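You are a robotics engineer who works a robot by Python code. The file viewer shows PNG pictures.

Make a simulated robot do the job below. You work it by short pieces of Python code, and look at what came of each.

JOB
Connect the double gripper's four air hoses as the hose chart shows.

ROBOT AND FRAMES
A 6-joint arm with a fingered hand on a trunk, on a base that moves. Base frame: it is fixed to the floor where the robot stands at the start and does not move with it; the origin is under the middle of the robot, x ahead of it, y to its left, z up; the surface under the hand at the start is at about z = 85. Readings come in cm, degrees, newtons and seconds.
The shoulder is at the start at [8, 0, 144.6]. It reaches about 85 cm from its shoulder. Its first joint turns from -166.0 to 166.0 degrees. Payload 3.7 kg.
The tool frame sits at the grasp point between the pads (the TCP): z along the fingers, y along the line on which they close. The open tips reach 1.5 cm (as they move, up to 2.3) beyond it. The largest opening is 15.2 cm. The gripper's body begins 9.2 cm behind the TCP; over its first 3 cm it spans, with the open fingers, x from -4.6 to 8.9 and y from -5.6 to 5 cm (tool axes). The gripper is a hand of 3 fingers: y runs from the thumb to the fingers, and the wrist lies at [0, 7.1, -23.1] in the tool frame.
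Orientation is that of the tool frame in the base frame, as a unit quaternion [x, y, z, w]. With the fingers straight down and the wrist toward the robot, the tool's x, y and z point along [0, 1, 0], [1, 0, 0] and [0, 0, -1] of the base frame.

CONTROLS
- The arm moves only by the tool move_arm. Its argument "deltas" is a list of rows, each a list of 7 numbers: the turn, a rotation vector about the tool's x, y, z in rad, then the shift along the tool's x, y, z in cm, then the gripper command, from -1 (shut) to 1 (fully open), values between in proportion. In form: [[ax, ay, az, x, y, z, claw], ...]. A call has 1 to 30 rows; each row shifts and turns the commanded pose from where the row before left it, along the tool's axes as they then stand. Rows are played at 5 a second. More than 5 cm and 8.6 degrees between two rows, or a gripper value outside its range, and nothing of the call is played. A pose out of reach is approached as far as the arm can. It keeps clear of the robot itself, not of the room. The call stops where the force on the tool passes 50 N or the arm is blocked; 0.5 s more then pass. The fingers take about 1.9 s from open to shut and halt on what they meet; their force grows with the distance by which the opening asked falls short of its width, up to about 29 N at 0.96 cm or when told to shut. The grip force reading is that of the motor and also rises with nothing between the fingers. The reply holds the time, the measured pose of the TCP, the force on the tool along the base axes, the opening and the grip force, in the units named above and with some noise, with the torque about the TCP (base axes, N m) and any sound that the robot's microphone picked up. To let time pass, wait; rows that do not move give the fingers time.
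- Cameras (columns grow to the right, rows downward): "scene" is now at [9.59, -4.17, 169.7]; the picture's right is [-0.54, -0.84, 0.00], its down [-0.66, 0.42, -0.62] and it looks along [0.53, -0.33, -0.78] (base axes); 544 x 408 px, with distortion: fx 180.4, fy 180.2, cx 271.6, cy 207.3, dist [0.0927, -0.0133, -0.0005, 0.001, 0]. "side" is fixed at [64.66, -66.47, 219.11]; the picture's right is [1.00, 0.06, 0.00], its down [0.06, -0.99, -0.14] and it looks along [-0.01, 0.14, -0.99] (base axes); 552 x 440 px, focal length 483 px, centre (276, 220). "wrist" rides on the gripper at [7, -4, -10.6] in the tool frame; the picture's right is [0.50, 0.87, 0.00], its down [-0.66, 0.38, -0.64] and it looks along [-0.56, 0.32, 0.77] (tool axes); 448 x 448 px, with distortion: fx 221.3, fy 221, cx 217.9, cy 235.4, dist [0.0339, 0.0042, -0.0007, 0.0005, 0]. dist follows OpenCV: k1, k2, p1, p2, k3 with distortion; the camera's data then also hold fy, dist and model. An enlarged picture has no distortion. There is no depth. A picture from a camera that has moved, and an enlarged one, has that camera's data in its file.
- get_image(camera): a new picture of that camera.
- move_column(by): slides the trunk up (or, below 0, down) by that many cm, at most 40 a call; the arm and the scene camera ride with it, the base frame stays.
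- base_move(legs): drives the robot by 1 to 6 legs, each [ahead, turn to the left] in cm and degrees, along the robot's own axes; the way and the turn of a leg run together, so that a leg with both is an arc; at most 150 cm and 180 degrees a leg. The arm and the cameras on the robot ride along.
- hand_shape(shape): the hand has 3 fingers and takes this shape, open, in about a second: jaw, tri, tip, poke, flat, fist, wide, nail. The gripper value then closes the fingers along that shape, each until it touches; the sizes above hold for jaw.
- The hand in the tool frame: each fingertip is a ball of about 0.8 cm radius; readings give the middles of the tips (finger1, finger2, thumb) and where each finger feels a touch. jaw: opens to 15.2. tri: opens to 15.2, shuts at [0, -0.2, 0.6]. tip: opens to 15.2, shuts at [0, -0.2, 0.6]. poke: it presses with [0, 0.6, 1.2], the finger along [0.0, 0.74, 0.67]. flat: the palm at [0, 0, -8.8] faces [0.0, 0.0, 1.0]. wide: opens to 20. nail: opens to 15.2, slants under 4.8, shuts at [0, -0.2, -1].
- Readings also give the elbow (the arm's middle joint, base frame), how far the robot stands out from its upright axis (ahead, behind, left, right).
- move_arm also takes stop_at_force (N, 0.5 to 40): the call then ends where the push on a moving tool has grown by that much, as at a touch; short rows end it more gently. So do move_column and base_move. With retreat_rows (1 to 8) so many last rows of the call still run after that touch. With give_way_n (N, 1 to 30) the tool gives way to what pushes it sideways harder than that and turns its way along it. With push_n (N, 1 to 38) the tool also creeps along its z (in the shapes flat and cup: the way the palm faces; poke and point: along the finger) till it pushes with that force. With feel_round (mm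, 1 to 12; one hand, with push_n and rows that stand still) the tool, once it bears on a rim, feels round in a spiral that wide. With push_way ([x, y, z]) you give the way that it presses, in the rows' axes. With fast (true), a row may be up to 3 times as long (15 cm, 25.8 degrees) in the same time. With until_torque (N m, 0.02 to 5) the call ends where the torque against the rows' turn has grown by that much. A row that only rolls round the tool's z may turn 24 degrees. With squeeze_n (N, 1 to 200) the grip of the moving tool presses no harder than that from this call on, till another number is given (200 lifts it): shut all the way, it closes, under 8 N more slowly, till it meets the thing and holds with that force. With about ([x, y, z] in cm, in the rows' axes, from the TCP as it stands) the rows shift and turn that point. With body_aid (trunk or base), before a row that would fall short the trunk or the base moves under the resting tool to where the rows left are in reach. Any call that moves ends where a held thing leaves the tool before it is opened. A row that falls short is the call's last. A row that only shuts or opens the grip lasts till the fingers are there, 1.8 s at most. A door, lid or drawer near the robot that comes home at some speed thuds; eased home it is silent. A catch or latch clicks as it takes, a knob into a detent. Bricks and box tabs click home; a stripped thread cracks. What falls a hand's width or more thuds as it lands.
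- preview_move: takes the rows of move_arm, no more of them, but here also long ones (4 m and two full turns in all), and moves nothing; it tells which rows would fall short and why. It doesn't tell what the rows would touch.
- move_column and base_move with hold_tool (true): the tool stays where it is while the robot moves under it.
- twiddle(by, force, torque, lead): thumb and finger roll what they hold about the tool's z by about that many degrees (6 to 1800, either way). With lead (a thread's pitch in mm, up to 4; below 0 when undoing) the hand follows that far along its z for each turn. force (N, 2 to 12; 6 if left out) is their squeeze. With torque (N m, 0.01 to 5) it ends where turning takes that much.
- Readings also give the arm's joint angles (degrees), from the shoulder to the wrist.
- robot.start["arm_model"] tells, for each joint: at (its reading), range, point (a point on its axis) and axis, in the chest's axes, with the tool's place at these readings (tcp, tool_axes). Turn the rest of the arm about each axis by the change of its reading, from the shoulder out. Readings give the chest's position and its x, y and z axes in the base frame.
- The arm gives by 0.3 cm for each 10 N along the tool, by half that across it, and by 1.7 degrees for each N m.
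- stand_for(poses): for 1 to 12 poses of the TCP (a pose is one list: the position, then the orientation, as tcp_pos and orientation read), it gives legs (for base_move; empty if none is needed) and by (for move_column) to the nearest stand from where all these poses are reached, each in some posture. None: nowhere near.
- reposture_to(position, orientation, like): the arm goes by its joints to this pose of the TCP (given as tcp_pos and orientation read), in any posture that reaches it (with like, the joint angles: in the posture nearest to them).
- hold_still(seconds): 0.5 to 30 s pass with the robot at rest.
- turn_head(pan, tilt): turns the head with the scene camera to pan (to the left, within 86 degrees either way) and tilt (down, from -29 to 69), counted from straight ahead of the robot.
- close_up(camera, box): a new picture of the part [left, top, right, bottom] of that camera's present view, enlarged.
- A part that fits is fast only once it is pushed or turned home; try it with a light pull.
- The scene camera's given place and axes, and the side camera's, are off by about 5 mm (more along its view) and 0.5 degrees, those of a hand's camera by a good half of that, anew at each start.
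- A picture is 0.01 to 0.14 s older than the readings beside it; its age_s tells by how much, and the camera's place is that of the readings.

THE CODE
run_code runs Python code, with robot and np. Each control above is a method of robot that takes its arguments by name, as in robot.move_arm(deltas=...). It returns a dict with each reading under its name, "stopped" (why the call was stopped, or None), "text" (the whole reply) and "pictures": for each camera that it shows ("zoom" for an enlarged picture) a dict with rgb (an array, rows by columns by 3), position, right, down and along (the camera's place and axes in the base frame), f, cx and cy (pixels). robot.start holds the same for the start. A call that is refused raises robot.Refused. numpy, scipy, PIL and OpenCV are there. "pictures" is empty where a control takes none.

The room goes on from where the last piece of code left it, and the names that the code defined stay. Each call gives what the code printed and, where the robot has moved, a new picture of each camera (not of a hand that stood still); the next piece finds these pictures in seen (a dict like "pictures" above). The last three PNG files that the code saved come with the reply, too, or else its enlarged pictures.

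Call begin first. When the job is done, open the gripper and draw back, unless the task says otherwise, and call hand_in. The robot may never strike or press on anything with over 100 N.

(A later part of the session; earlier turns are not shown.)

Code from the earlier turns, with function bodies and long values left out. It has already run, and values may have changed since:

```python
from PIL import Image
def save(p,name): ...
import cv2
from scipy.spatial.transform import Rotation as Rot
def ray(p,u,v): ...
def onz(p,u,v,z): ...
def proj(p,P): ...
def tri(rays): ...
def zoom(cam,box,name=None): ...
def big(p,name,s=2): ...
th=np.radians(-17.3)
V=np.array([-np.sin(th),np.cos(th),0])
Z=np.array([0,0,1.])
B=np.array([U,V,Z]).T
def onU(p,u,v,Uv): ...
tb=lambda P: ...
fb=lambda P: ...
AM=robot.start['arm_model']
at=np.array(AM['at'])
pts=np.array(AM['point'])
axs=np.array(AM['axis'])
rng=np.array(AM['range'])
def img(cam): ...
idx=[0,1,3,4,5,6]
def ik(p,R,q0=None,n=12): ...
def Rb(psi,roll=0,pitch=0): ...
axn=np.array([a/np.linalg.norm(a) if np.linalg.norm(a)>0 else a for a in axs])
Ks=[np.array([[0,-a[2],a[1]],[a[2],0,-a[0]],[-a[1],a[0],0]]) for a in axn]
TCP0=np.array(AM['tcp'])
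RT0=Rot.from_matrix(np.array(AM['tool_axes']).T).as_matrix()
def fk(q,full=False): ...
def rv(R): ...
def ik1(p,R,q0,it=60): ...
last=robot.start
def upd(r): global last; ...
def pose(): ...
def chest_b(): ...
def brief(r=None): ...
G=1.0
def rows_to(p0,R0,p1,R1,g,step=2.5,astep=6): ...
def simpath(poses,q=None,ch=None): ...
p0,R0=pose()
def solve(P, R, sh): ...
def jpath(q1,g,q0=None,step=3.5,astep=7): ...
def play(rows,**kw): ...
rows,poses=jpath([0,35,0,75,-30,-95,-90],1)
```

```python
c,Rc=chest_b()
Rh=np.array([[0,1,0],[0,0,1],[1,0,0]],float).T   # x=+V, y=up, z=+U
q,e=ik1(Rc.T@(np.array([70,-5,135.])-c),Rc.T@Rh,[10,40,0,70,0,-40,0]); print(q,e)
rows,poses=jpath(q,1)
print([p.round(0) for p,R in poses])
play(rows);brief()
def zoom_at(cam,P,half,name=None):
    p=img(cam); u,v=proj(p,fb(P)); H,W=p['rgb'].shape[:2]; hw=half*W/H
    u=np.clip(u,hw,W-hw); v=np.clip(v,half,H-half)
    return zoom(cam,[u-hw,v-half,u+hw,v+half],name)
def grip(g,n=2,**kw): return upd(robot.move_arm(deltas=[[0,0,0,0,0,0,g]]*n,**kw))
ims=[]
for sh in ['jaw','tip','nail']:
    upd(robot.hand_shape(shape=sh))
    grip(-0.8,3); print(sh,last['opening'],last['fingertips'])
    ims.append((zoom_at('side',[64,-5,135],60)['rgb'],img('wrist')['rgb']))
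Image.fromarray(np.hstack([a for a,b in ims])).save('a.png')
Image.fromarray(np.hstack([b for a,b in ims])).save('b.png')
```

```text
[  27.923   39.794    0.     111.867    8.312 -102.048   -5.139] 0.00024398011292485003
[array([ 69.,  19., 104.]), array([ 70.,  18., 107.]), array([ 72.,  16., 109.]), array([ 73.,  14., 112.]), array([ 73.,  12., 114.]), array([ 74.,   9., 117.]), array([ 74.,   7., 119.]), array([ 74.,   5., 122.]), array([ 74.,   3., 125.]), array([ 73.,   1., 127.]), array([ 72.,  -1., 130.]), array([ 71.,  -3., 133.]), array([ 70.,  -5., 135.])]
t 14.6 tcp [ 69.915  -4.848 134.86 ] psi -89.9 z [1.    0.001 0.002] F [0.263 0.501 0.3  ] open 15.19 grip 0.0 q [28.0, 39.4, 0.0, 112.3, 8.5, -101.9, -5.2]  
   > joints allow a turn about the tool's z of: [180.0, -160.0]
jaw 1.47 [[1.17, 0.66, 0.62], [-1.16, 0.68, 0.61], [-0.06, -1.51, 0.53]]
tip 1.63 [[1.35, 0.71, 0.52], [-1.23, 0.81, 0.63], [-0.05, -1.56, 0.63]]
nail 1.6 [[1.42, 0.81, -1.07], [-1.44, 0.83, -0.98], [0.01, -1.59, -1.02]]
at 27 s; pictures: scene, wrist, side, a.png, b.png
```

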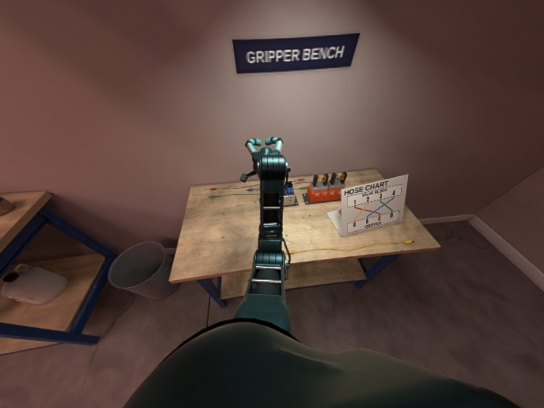

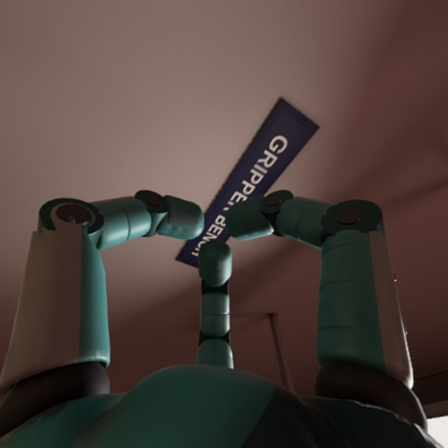

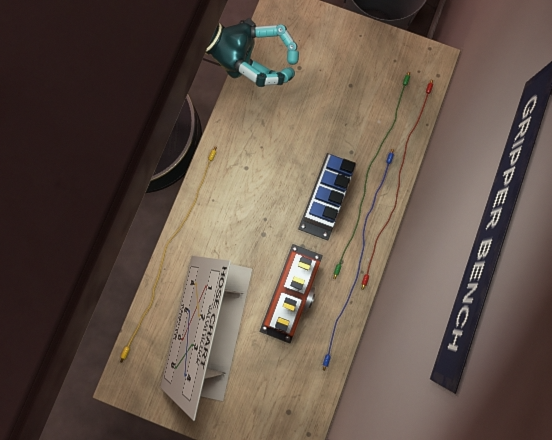

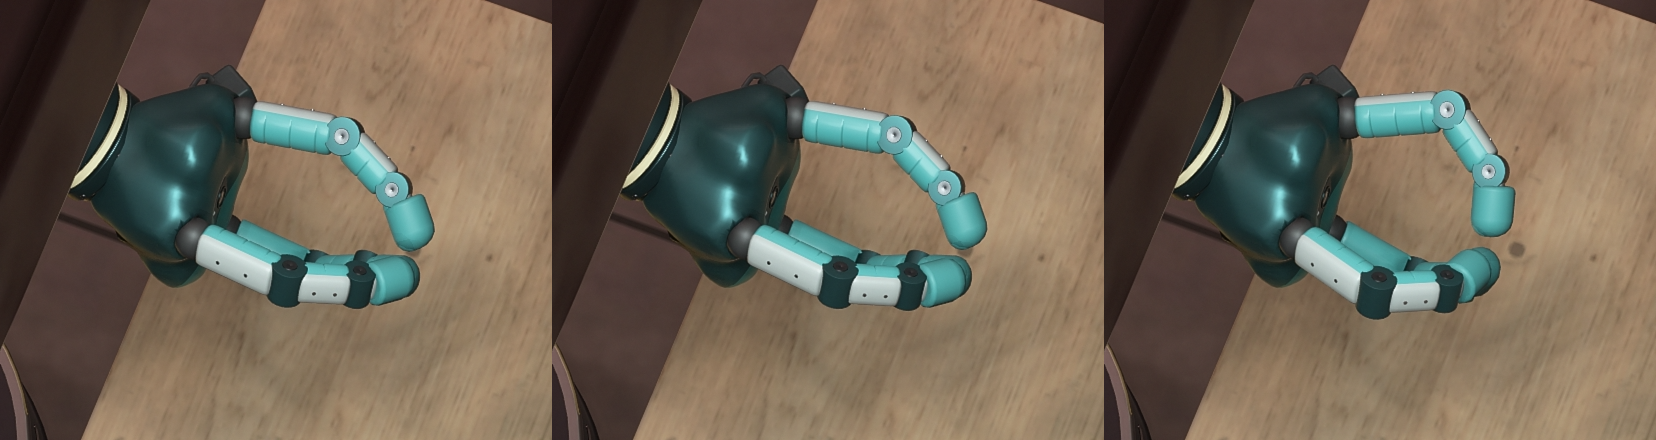

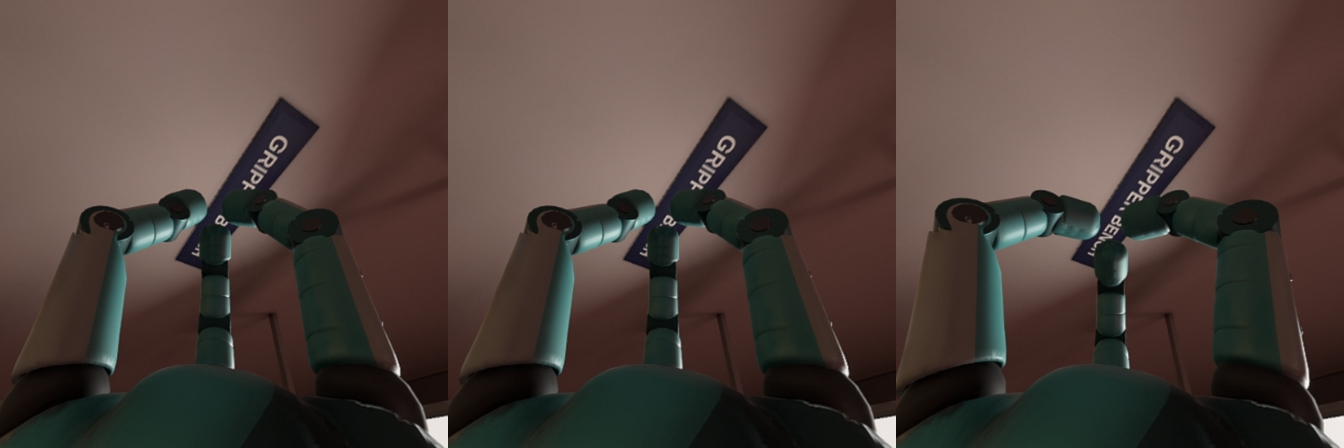

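```python
upd(robot.hand_shape(shape='jaw'))
def onplane(p,u,v,P0,n):
    o,d=ray(p,u,v); return o+d*((P0-o)@n)/(d@n)
def toolT(r=None):
    r=r or last
    return np.array(r['tcp_pos']),Rot.from_quat(r['orientation']).as_matrix()
zz=[]
for g,nm in [(-0.6,'a.png'),(-0.76,'b.png')]:
    grip(g,3); print(last['opening'],last['fingertips'])
    z=zoom_at('side',[64,-5,135],50); 
    p,R=toolT(); im=cv2.resize(z['rgb'],None,fx=2,fy=2,interpolation=cv2.INTER_CUBIC)
    er=np.array([np.cos(np.pi/6),np.sin(np.pi/6),0]); et=np.array([-0.5,np.cos(np.pi/6),0])
    for rr in range(0,8):
        for zq in range(-14,3):
            u,v=proj(z,p+R@(er*rr+et*0.6+[0,0,zq])); cv2.circle(im,(int(u*2+.5),int(v*2+.5)),3 if (rr%5==0 or zq%5==0) else 2,(255,0,0) if (rr%5==0 or zq%5==0) else (255,255,0),-1)
    for t in last['fingertips']:
        u,v=proj(z,p+R@np.array(t)); cv2.circle(im,(int(u*2),int(v*2)),int(2*0.8*z['f']/((p-z['position'])@z['along'])),(255,0,255),1)
    Image.fromarray(im).save(nm); zz.append(z)
zy=zoom_at('side',[51,-14.5,84.5],18,'c.png')
```

```text
3.04 [[2.09, 1.1, 0.56], [-1.98, 1.17, 0.59], [0.01, -2.34, 0.61]]
1.88 [[1.65, 0.85, 0.68], [-1.46, 0.84, 0.59], [-0.09, -1.82, 0.64]]
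at 32 s; pictures: scene, wrist, side, a.png, b.png, c.png
```

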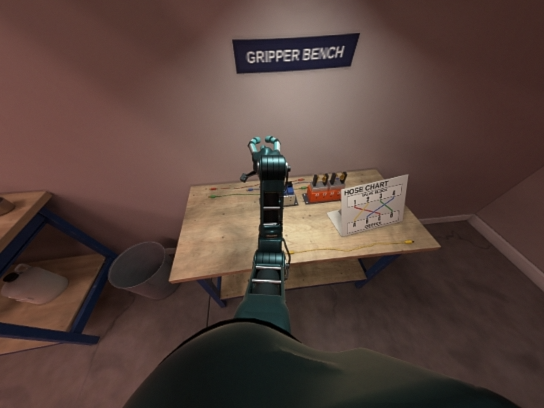

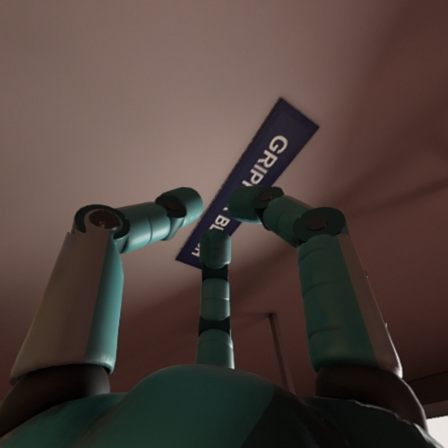

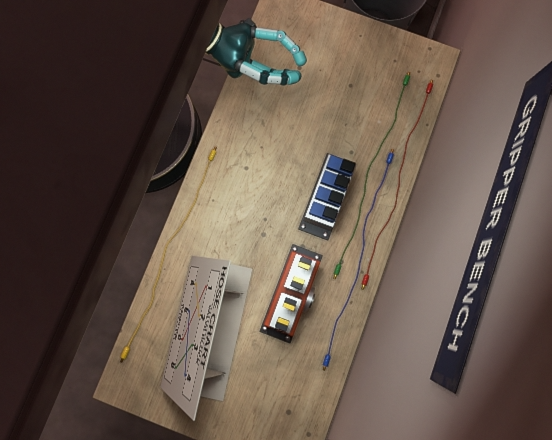

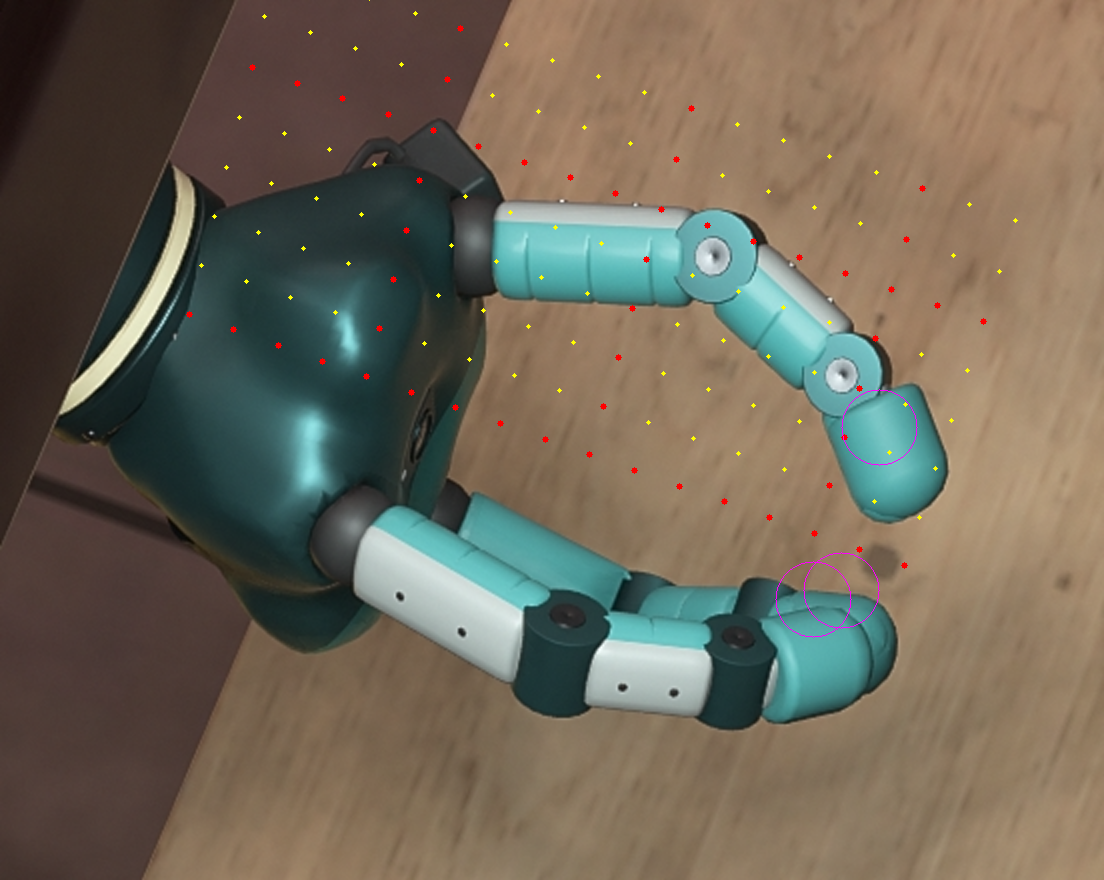

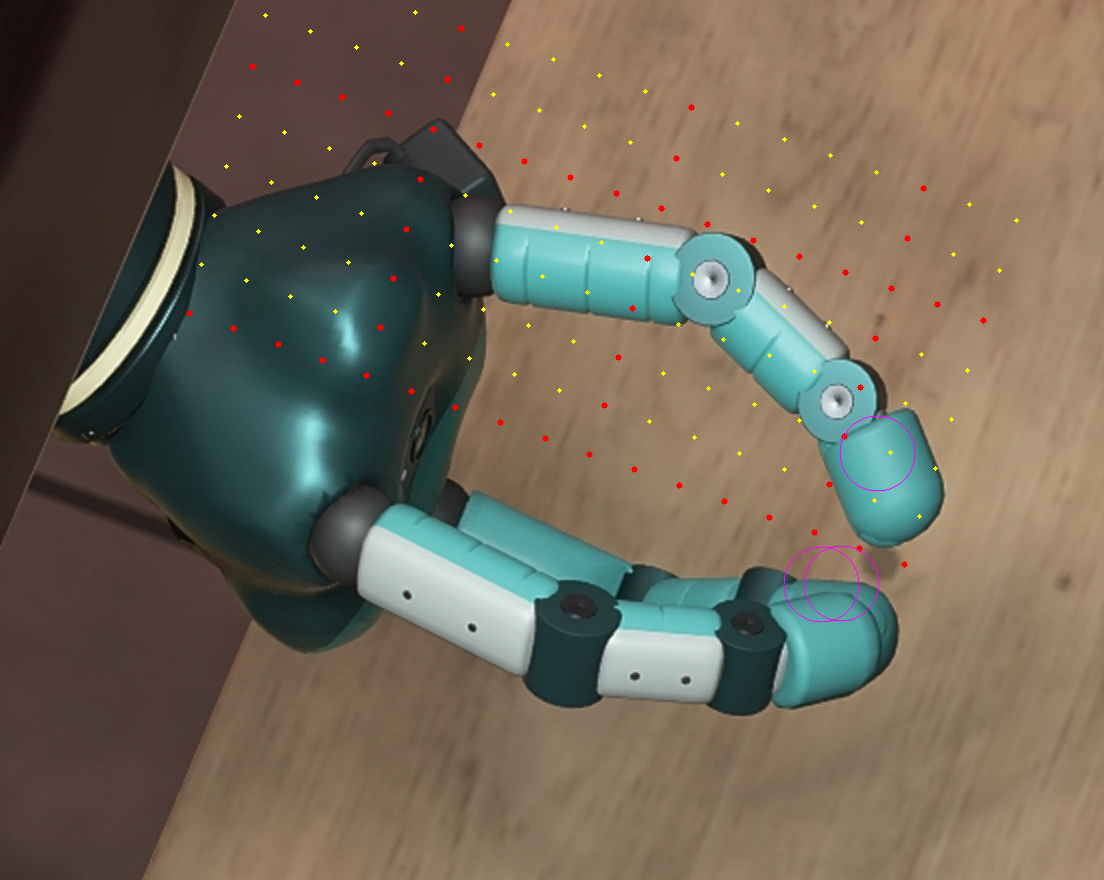

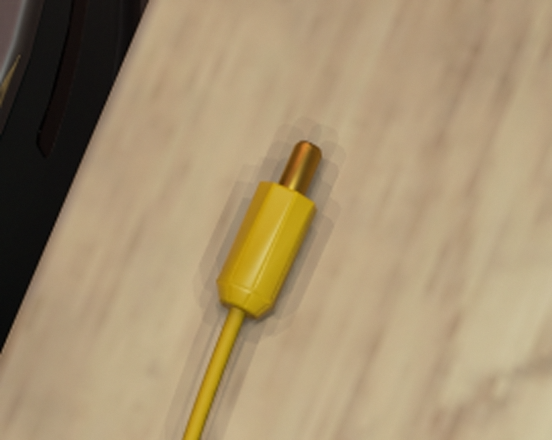

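```python
def overlay_tips(p,name,s=2):
    im=cv2.resize(p['rgb'],None,fx=s,fy=s,interpolation=cv2.INTER_CUBIC); P,R=toolT()
    for t in last['fingertips']:
        X=P+R@np.array(t);u,v=proj(p,X); cv2.circle(im,(int(u*s),int(v*s)),int(s*0.8*p['f']/((X-p['position'])@p['along'])),(255,0,255),1)
    Image.fromarray(im).save(name)
zw=zoom('wrist',[130,140,310,320]); overlay_tips(zw,'a.png')
camp=np.array([7,-4,-10.6]);cama=np.array([-.56,.32,.77])
best=[]
np.random.seed(1)
for k in range(6000):
    q=np.array([-90,np.random.uniform(20,70),0,np.random.uniform(20,70),np.random.uniform(-30,30),np.random.uniform(-113,-80),np.random.uniform(-60,60)])
    p,R=fk(q); cp=p+R@camp; d=np.array([10,0,-70])-cp; d/=np.linalg.norm(d)
    best.append((np.degrees(np.arccos(d@R@cama)),q,p))
best.sort(key=lambda a:a[0]); print(best[0])
print(Rot.from_quat(last['orientation']).as_matrix())
```

```text
(np.float64(18.17476675733251), array([ -90.   ,   20.471,    0.   ,   22.221,   29.385, -112.363,   31.073]), array([  0.64 ,  12.858, -67.178]))
[[ 0.296 -0.003  0.955]
 [ 0.955  0.001 -0.296]
 [-0.001  1.     0.003]]
at 32 s; pictures: a.png
```

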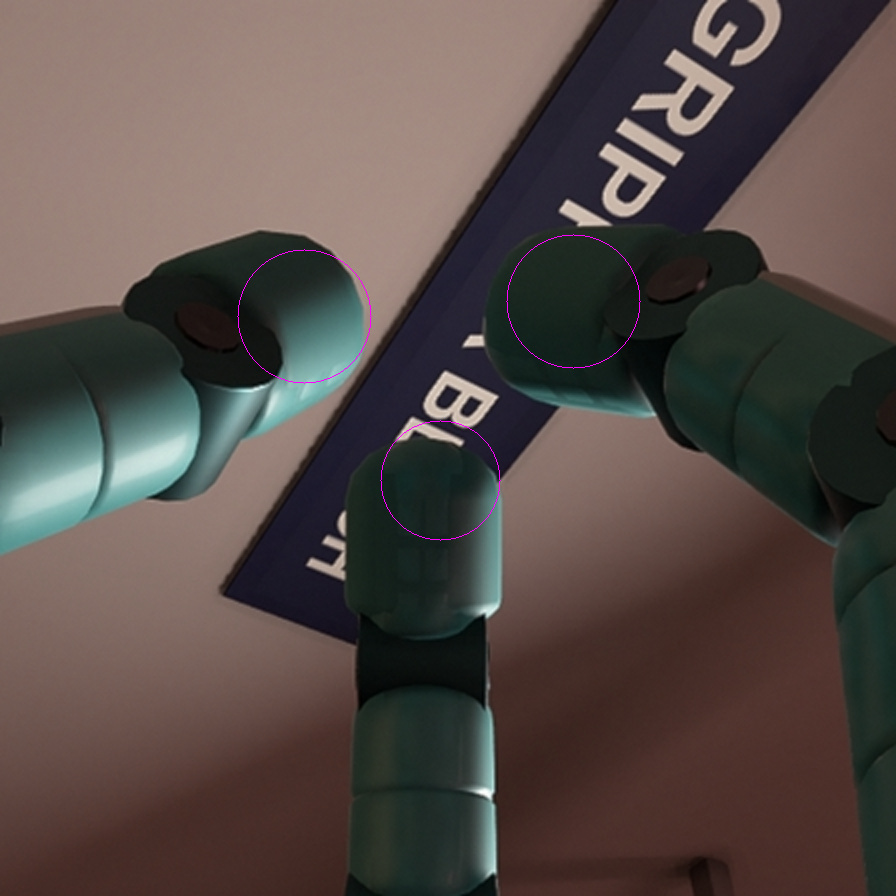

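```python
best=[]
for k in range(20000):
    q=np.array([-50,np.random.uniform(45,90),0,np.random.uniform(10,60),np.random.uniform(-100,100),np.random.uniform(-112,-80),np.random.uniform(-70,70)])
    p,R=fk(q); cp=p+R@camp; d=np.array([10,0,-65])-cp; d/=np.linalg.norm(d)
    if np.hypot(p[0],p[1])<42 or p[2]<-35: continue
    best.append((np.degrees(np.arccos(d@R@cama)),q,p))
best.sort(key=lambda a:a[0]); print(best[:2])
rows,poses=jpath(best[0][1],1)
print([p.round(0) for p,R in poses]); print(len(rows), robot.preview_move(deltas=rows[:30])['text'])
```

```text
code14:7: RuntimeWarning: invalid value encountered in arccos
  best.append((np.degrees(np.arccos(d@R@cama)),q,p))
[(np.float64(32.58664849011258), array([ -50.   ,   68.999,    0.   ,   13.148,   58.064, -102.259,   61.182]), array([ 32.401,  52.229, -34.753])), (np.float64(32.83915236327289), array([ -50.   ,   66.664,    0.   ,   28.416,   58.694, -111.952,   67.7  ]), array([ 32.976,  51.891, -30.655]))]
[array([ 71.,  -2., 134.]), array([ 72.,   1., 133.]), array([ 73.,   4., 132.]), array([ 73.,   7., 131.]), array([ 74.,  10., 130.]), array([ 74.,  13., 129.]), array([ 74.,  16., 128.]), array([ 73.,  19., 127.]), array([ 73.,  22., 125.]), array([ 72.,  26., 124.]), array([ 71.,  29., 123.]), array([ 70.,  32., 122.]), array([ 68.,  35., 121.]), array([ 67.,  37., 120.]), array([ 65.,  40., 119.]), array([ 63.,  43., 118.]), array([ 61.,  45., 117.]), array([ 58.,  47., 116.]), array([ 56.,  49., 116.]), array([ 53.,  51., 115.]), array([ 50.,  53., 114.]), array([ 47.,  55., 113.]), array([ 44.,  56., 113.]), array([ 41.,  57., 112.]), array([ 38.,  58., 112.]), array([ 35.,  59., 111.]), array([ 32.,  60., 111.]), array([ 28.,  60., 110.]), array([ 25.,  60., 110.]), array([ 22.,  60., 110.]), array([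 19.,  60., 110.]), array([ 15.,  59., 110.])]
32 every row is in reach
fingertips at the last pose, as now bent (base frame): [[40.0, 52.5, 109.9], [39.2, 49.6, 109.1], [37.0, 51.5, 110.2]]
at 32 s; pictures: scene, wrist, side
```

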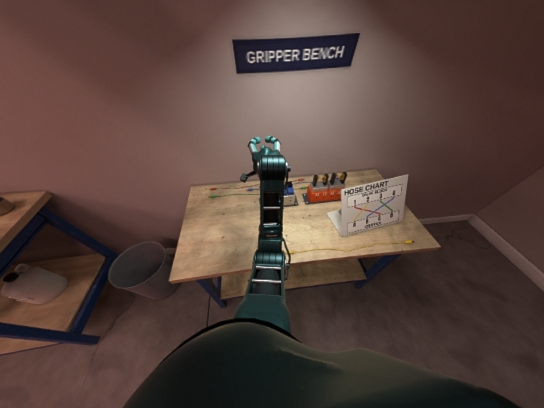

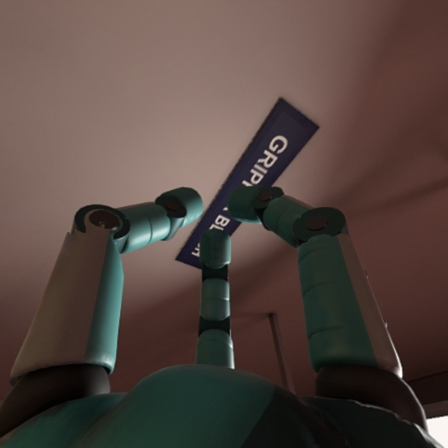

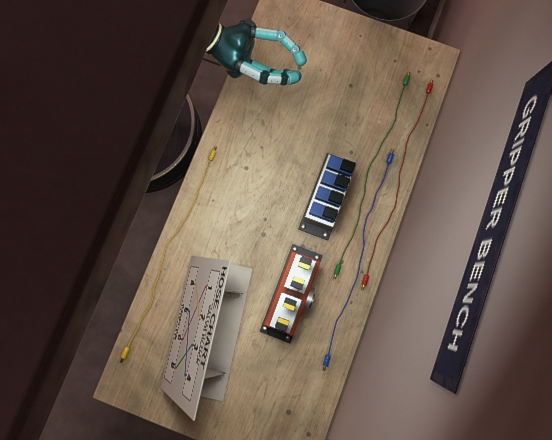

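```python
q=best[0][1].copy(); q[0]=-70
rows,poses=jpath(q,1); play(rows); brief(); print(last['stands out'])
W_self=img('wrist'); big(W_self,'a.png')
```

```text
t 40.8 tcp [ -4.447  58.934 110.43 ] psi -68.2 z [-0.392  0.038 -0.919] F [ 0.579  0.495 -0.4  ] open 15.17 grip 0.1 q [-69.9, 69.1, 0.0, 13.2, 58.2, -101.9, 61.3]  
   > joints allow a turn about the tool's z of: [0.0, 0.0]
[33.6, 26.8, 66.7, 30.4]
at 41 s; pictures: scene, wrist, side, a.png
```

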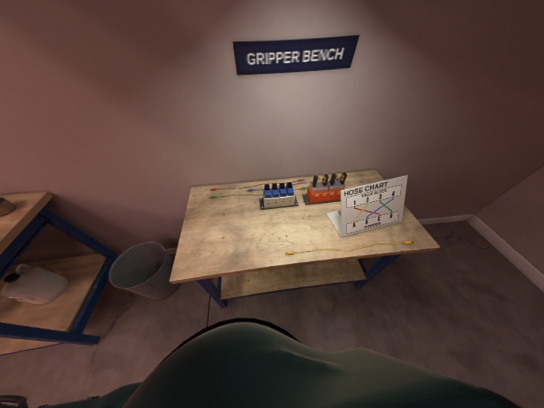

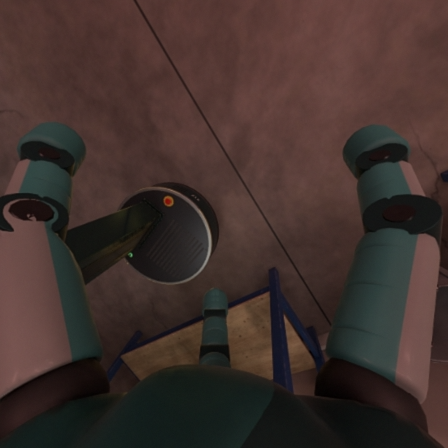

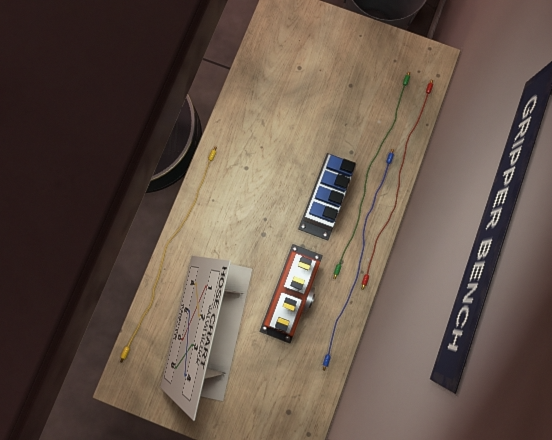

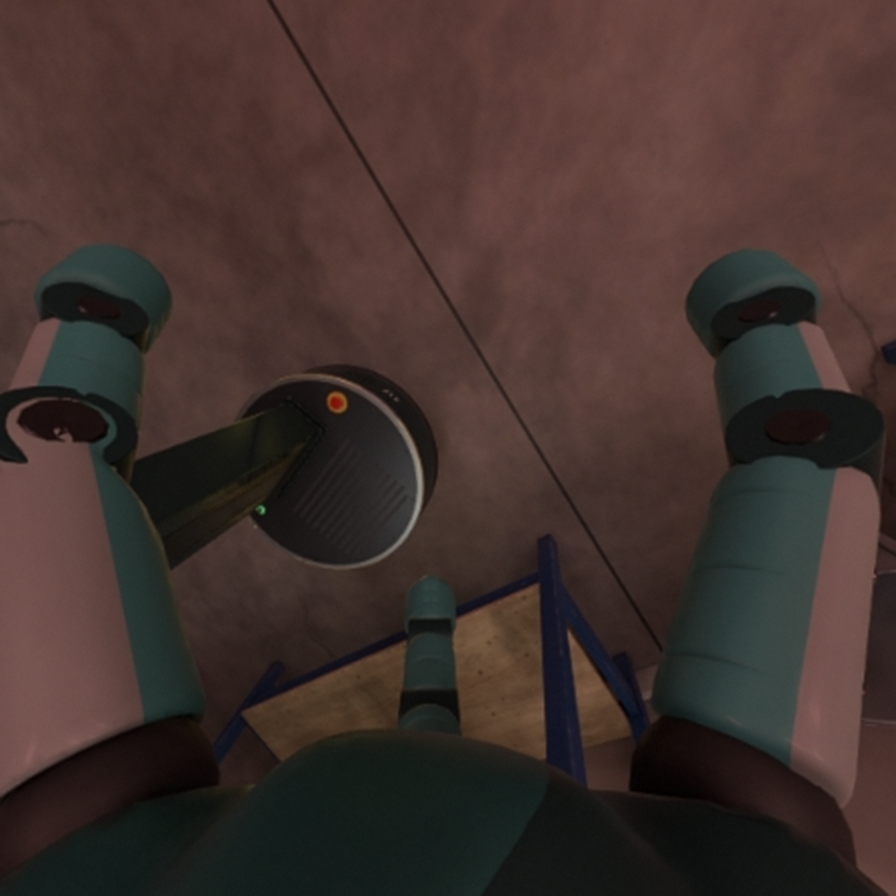

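```python
SC4=seen['scene']
zl=zoom('scene',[190,250,390,330],'a.png')
print(tb(onz(W_self,273,268.5,0)),tb(onz(W_self,139,331,0)))
for zz_ in (15,20,25):
    print(zz_,tb(onz(W_self,268,288,zz_)),tb(onz(W_self,232,302,zz_)),tb(onz(W_self,122,353,zz_)), tb(onz(SC4,290,291,zz_)))
print('base rim',[onz(W_self,u,v,30).round(1) for u,v in [(211,250),(170,283),(160,188),(195,277)]])
```

```text
[51.168 34.433  0.   ] [ 50.557 -81.492   0.   ]
15 [53.244 29.714 15.   ] [52.212  6.748 15.   ] [ 53.244 -89.888  15.   ] [ 51.245 -20.423  15.   ]
20 [50.481 31.266 20.   ] [49.497  9.364 20.   ] [ 50.481 -82.793  20.   ] [ 49.942 -19.77   20.   ]
25 [47.718 32.817 25.   ] [46.781 11.98  25.   ] [ 47.718 -75.698  25.   ] [ 48.639 -19.117  25.   ]
base rim [array([21.1, 15.8, 30. ]), array([ 16.6, -14. ,  30. ]), array([-14.3,  23.4,  30. ]), array([24.1, -1.5, 30. ])]
at 41 s; pictures: a.png
```

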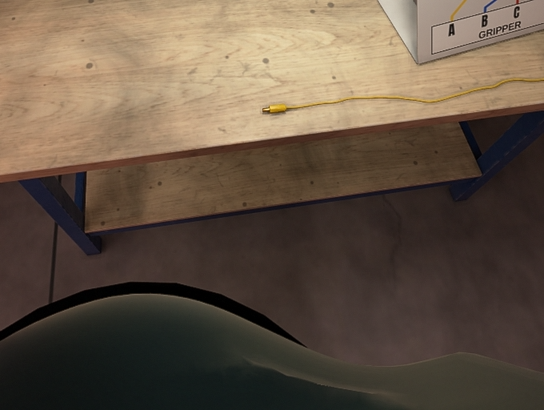

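```python
rows,poses=jpath([-45,45,0,95,-10,-95,-130],1)
print([p.round(0) for p,R in poses[::3]],poses[-1][0])
play(rows); brief()
def base_b():
    x,y,h=last['robot x, y, heading']; return tb([x,y,0])[:2], h-np.degrees(th)
def drive_to(u,v,hd=0,back=False):
    p,h=base_b(); d=np.array([u,v])-p; a=np.degrees(np.arctan2(d[1],d[0])); L=np.linalg.norm(d)
    if back: a+=180; L=-L
    w=lambda x:(x+180)%360-180
    legs=[[0,float(w(a-h))],[float(L),0],[0,float(w(hd-a))]]
    print(legs); upd(robot.base_move(legs=legs)); print(base_b(),last['stopped']); brief()
drive_to(16,-22,0)
upd(robot.turn_head(pan=0,tilt=55))
```

```text
[array([ -3.,  61., 110.]), array([ -0.,  65., 111.]), array([  3.,  68., 113.]), array([  6.,  70., 115.]), array([  8.,  71., 117.]), array([ 11.,  71., 119.]), array([ 13.,  70., 120.]), array([ 16.,  68., 121.]), array([ 19.,  66., 121.]), array([ 23.,  63., 121.]), array([ 27.,  60., 121.]), array([ 32.,  56., 121.])] [ 31.846  55.546 120.682]
t 48.8 tcp [ 31.794  55.265 120.26 ] psi 107.4 z [-0.179  0.436 -0.882] F [0.066 0.125 0.2  ] open 15.17 grip 0.1 q [-44.8, 45.1, 0.0, 95.4, -9.7, -95.4, -130.5]  
   > joints allow a turn about the tool's z of: [40.0, -40.0]
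[[0, -71.93651828665939], [27.361275646540793, 0], [0, 54.636518286659395]]
(array([ 15.384, -21.718]), np.float64(0.40000000000000213)) None
t 56.4 tcp [ 62.124  21.811 120.29 ] psi 90.6 z [-0.045  0.47  -0.882] F [-0.984 -0.202 -0.2  ] open 15.17 grip 0.0 q [-44.8, 45.1, 0.0, 95.3, -9.7, -95.3, -130.4]
at 58 s; pictures: scene, wrist, side
```

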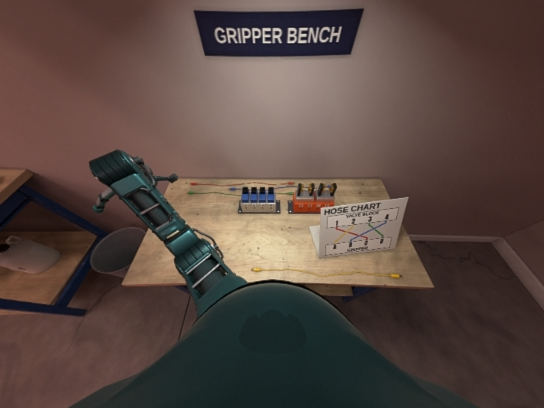

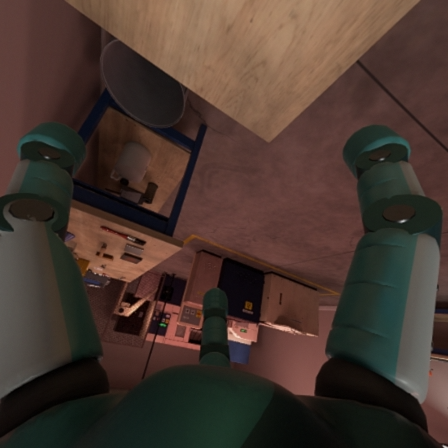

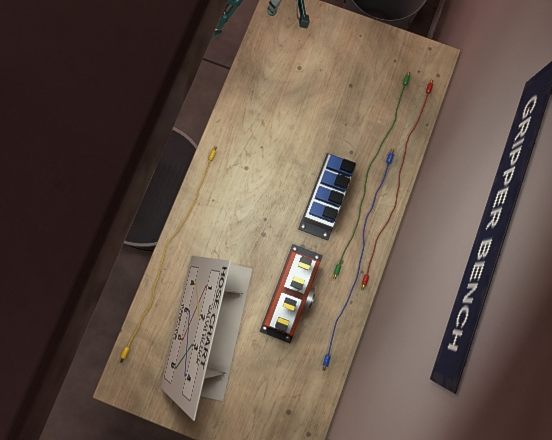

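```python
upd(robot.base_move(legs=[[5.3,0]])); print(base_b(),last['stopped']); brief()
za=zoom_at('scene',[82,-14.5,89],18,'a.png')
zb=zoom_at('scene',[82,-44,90],20,'b.png')
zc=zoom_at('side',[68,-52,92],50,'c.png')
```

```text
(array([ 21.119, -21.702]), np.float64(0.5)) None
t 59.2 tcp [ 67.956  22.088 119.95 ] psi 90.5 z [-0.047  0.466 -0.883] F [ 0.268 -0.859  0.4  ] open 15.17 grip 0.1 q [-44.8, 45.0, 0.0, 95.3, -9.7, -95.3, -130.4]
at 59 s; pictures: scene, wrist, side, a.png, b.png, c.png
```

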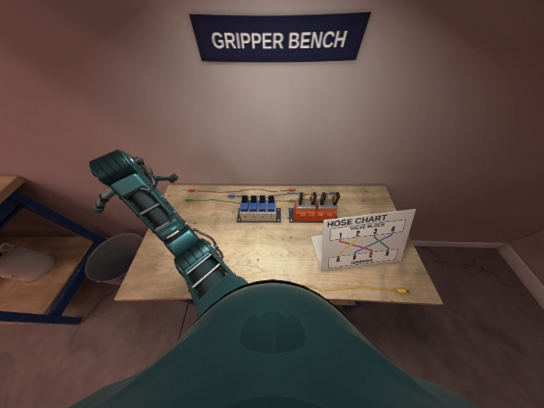

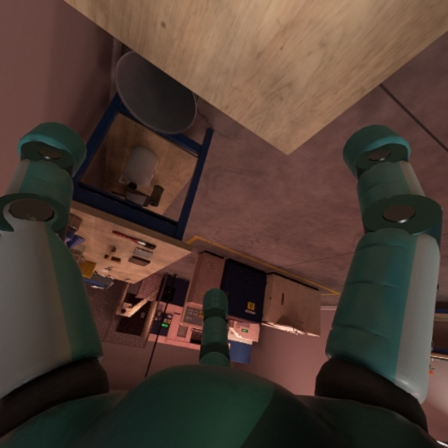

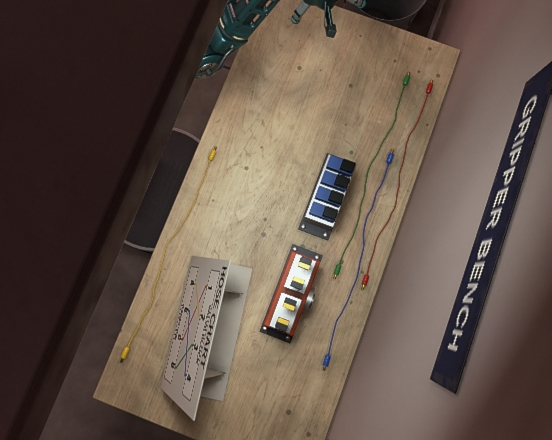

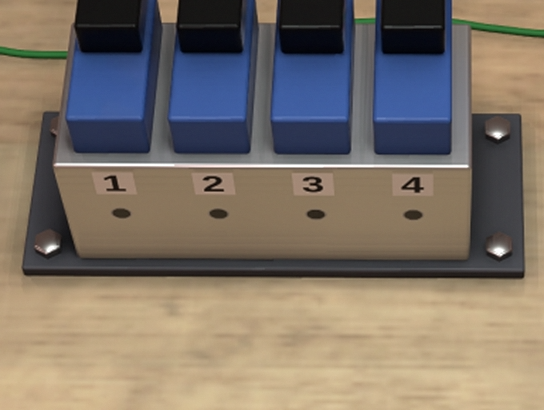

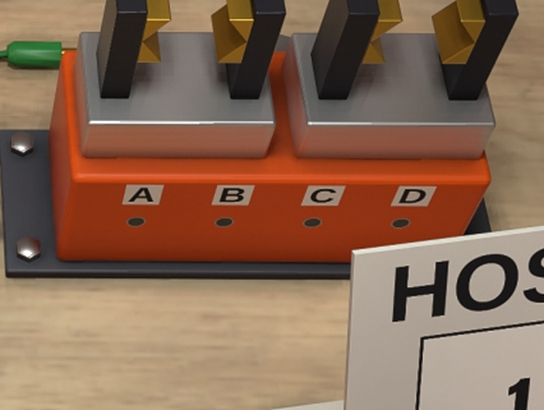

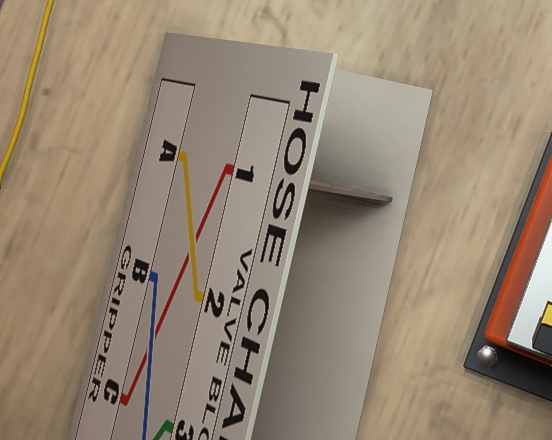

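```python
ZT=83.8
def boxd(P,lo,hi):
    d=np.maximum(np.maximum(np.array(lo)-P,P-np.array(hi)),0); return np.linalg.norm(d,axis=-1)
cBL=np.array([56.2,-44.1,84.0]);cTL=np.array([68.6,-42.3,107.7]);cTR=np.array([74.5,-77.6,107.7])
e1=(cTR-cTL);L1=np.linalg.norm(e1);e1/=L1; e2=cTL-cBL;e2-=e1*(e2@e1);L2=np.linalg.norm(e2);e2/=L2; e3=np.cross(e1,e2)
def obst(P):
    o={}
    o['table']=boxd(P,[45.3,-89,78],[108.2,42,ZT])
    o['valve']=np.minimum.reduce([boxd(P,[82.1,-23.7,80],[90,-5.2,92.5]),boxd(P,[82.9,-23,80],[90,-5.8,95.6]),boxd(P,[85.8,-23,80],[90,-5.8,98.2]),boxd(P,[81.5,-26.5,80],[90.5,-2.4,84.5])])
    o['grip']=np.minimum.reduce([boxd(P,[82.1,-54.5,80],[90,-33.7,92.5]),boxd(P,[83,-54,80],[92,-34.2,95.6]),boxd(P,[84.4,-53.5,80],[88,-34.6,103.3]),boxd(P,[81.5,-57,80],[90.5,-31,84.5])])
    Q=np.stack([(P-cBL)@e1,(P-cBL)@e2,(P-cBL)@e3],-1)
    o['chart']=np.minimum(boxd(Q,[0,0,-0.4],[L1,L2,0.4]),boxd(P,[60,-50,80],[72.5,-47.5,92]))
    o['wall']=109-P[...,0]
    return o
FD=[np.array([np.cos(a),np.sin(a),0]) for a in np.radians([30,150,270])]
def hand_spheres(g):
    r=0.8+(g+1)/2*7.6; S_=[]
    k=(r-1.8)/6.6
    for d in FD:
        S_+=[np.r_[d*r+[0,0,0.6],0.8],np.r_[d*(r+1.45-1.3*k)+[0,0,-1.1-0.5*k],1.0],np.r_[d*(r+2.85-4.2*k)+[0,0,-4.2-0.8*k],1.1],np.r_[d*3.2+[0,0,-8.8],1.3]]
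    S_+=[[0,0,-11.8,4.6],[0,2.5,-17,4.2],[0,7.1,-23.1,5.5],[7,-4,-10.6,2.5]]
    return np.array(S_,float)
def clearance(p,R,g,el=None,w=None):
    Sx=hand_spheres(g); P=p+Sx[:,:3]@R.T; rad=Sx[:,3]
    if el is not None:
        P=np.vstack([P]+[w+(el-w)*t for t in (0.2,0.4,0.6,0.8,1)]); rad=np.r_[rad,5.5,5.5,5.5,6,6.5]
    return {k:(float((v-rad).min()),int((v-rad).argmin())) for k,v in obst(P).items()}
def check(poses,g,verbose=True):
    out=simpath(poses); emax=max(o[1] for o in out); mn={}
    for (p,R),o in zip(poses,out):
        for k,v in clearance(p,R,g,o[2],o[3]).items():
            if k not in mn or v[0]<mn[k][0]: mn[k]=v
    if verbose: print('  check: ikerr %.2f'%emax,'qend',out[-1][0].round(0),{k:(round(v[0],1),v[1]) for k,v in mn.items() if v[0]<6})
    return emax,mn
def goto(P,R=None,g=None,step=2.5,astep=6,margin=0.5,ignore=(),dry=False,fix=0,quiet=False,**kw):
    global G
    p0,R0=pose(); R=R0 if R is None else R; g=G if g is None else g; P=np.array(P,float)
    rows,poses=rows_to(p0,R0,P,R,g,step,astep)
    e,mn=check(poses,max(g,G),not quiet)
    if dry: return
    if e>0.6: raise RuntimeError('reach %.2f'%e)
    bad=[(k,v) for k,v in mn.items() if v[0]<margin and k not in ignore]
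    if bad: raise RuntimeError('clearance %s'%bad)
    G=g; r=play(rows,**kw)
    for i in range(fix):
        if r['stopped']: break
        p0,R0=pose()
        if np.linalg.norm(P-p0)<0.08 and np.linalg.norm(rv(R0.T@R))<0.005: break
        r=play(rows_to(p0,R0,P,R,g,step,astep)[0],**kw)
    if not quiet or r['stopped']: brief()
    return r
def setg(g,n=2,**kw):
    global G; G=g; return grip(g,n,**kw)
upd(robot.move_column(by=-6)); print(last['chest position'])
setg(-0.3)
goto([70,-2,103],Rb(45,10,0))
goto([74,-12,93],Rb(30))
```

```text
[13.7, -27.07, 138.56]
  check: ikerr 0.00 qend [ -39.   31.    0.   98.  -54. -110. -124.] {}
t 65.6 tcp [ 70.011  -2.2   102.99 ] psi 45.1 z [ 0.122 -0.122 -0.985] F [-0.526 -1.002 -0.2  ] open 5.32 grip 0.0 q [-38.9, 30.5, 0.0, 98.3, -54.2, -110.1, -124.1]  
   > joints allow a turn about the tool's z of: [10.0, -50.0]
  check: ikerr 0.00 qend [ -21.   27.    0.   84.  -40. -101. -110.] {'valve': (5.1, 5)}
t 67.3 tcp [ 73.902 -11.766  92.89 ] psi 29.8 z [ 0.004  0.002 -1.   ] F [-0.518  0.991  0.1  ] open 5.32 grip 0.0 q [-20.8, 27.0, 0.0, 84.3, -40.3, -100.7, -110.1]  
   > joints allow a turn about the tool's z of: [20.0, -60.0]
at 67 s; pictures: scene, wrist, side
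```

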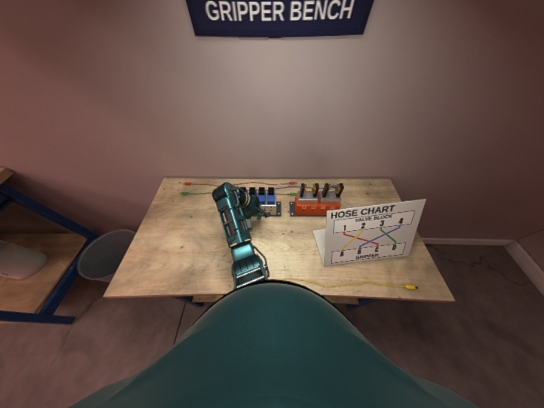

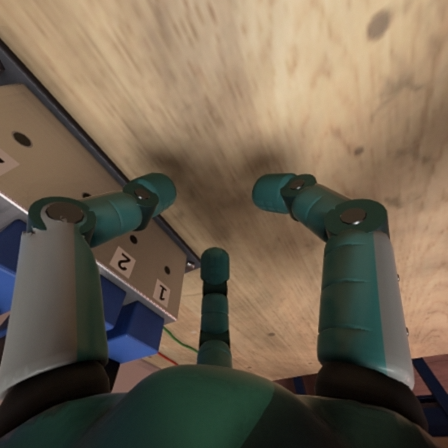

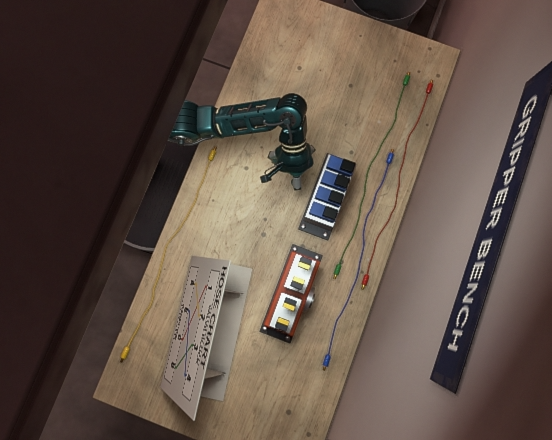

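```python
_hs=hand_spheres
def hand_spheres(g):
    s=_hs(g); s[-1]=[8,-4.6,-11.5,2.8]; return s
PORT={k:np.array([82.1,v,88.5]) for k,v in zip('1234ABCD',[-7.7,-12.2,-16.7,-21.2,-37.3,-41.8,-46.3,-50.8])}
def steady(n=3):
    ps=[];qs=[]
    for i in range(n):
        upd(robot.hold_still(seconds=0.5)); ps.append(last['tcp_pos']); qs.append(last['orientation'])
    return np.mean(ps,0),Rot.from_quat(qs).mean().as_matrix(),np.std(ps,0)
def find_ports(p,names,tol=14):
    g=cv2.GaussianBlur(p['rgb'].astype(np.float32)[...,0],(0,0),0.6); out={}
    for k in names:
        X=fb(PORT[k]); 
        if (X-p['position'])@p['along']<3: continue
        u,v=proj(p,X)
        if not(12<u<436 and 12<v<436): continue
        ring=np.array([proj(p,X+0.41*(np.cos(a)*V+np.sin(a)*Z)) for a in np.linspace(0,2*np.pi,16,endpoint=False)],np.float32); A=cv2.contourArea(ring)
        x0,y0=int(max(0,u-32)),int(max(0,v-32)); w=g[y0:int(v+32),x0:int(u+32)]
        bg=cv2.morphologyEx(w,cv2.MORPH_CLOSE,np.ones((25,25),np.uint8))
        m=(w<0.66*bg).astype(np.uint8); n,lab,st,cen=cv2.connectedComponentsWithStats(m)
        bestc=None
        for i in range(1,n):
            d=np.hypot(cen[i][0]+x0-u,cen[i][1]+y0-v)
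            if 0.65*A<st[i,4]<1.5*A and d<tol and st[i,4]>0.45*st[i,2]*st[i,3] and (bestc is None or d<bestc[0]): bestc=(d,cen[i]+[x0,y0],st[i,4]/A)
        if bestc: out[k]=bestc[1]
    return out
CAL=[]
def snap(names='1234ABCD'):
    P,R,sd=steady(); p=img('wrist'); f=find_ports(p,names); CAL.append((P,R,p,f)); print('   sd',sd,{k:(v-proj(p,fb(PORT[k]))).round(1) for k,v in f.items()}); return p,f
snap()
for P,R in [([77,-17,91],Rb(30)),([77,-9,91],Rb(30)),([76,-14,93],Rb(0,5,0)),([76,-18,93],Rb(60)),([74,-15,92],Rb(30,0,-20)),([73,-12,94],Rb(10,15,-25)),([76,-22,98],Rb(50,15,0))]:
    try:
        goto(P,R,quiet=True); snap()
    except RuntimeError as e: print(P,e)
def sheet(ims,name,cols=4):
    ims=list(ims)
    while len(ims)%cols: ims.append(np.zeros_like(ims[0]))
    Image.fromarray(np.vstack([np.hstack(ims[i:i+cols]) for i in range(0,len(ims),cols)])).save(name)
def marks(c):
    im=c[2]['rgb'].copy()
    for k,v in c[3].items(): cv2.drawMarker(im,(int(round(v[0])),int(round(v[1]))),(255,0,255),cv2.MARKER_CROSS,7,1)
    return im
sheet([marks(c) for c in CAL],'a.png')
```

```text
sd [0.057 0.026 0.022] {'1': array([1.3, 9.6]), '2': array([0.5, 9.9]), '4': array([-4.1,  9.1])}
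   sd [0.009 0.    0.005] {'2': array([ 3. , 13.1])}
   sd [0.008 0.005 0.   ] {'1': array([ 2.2, 12.7]), '3': array([-2.6, 11. ])}
   sd [0.005 0.005 0.005] {'1': array([ 3.4, 10. ]), '3': array([-0. ,  8.8])}
   sd [0.005 0.005 0.   ] {}
   sd [0.009 0.    0.   ] {'1': array([-0.7, 13. ])}
   sd [0.005 0.008 0.005] {'2': array([-5.6,  9.2]), '4': array([-8.2,  8.5])}
   sd [0.005 0.009 0.005] {'3': array([-2.7,  9.5]), '4': array([-3.,  9.])}
at 91 s; pictures: scene, wrist, side, a.png
```

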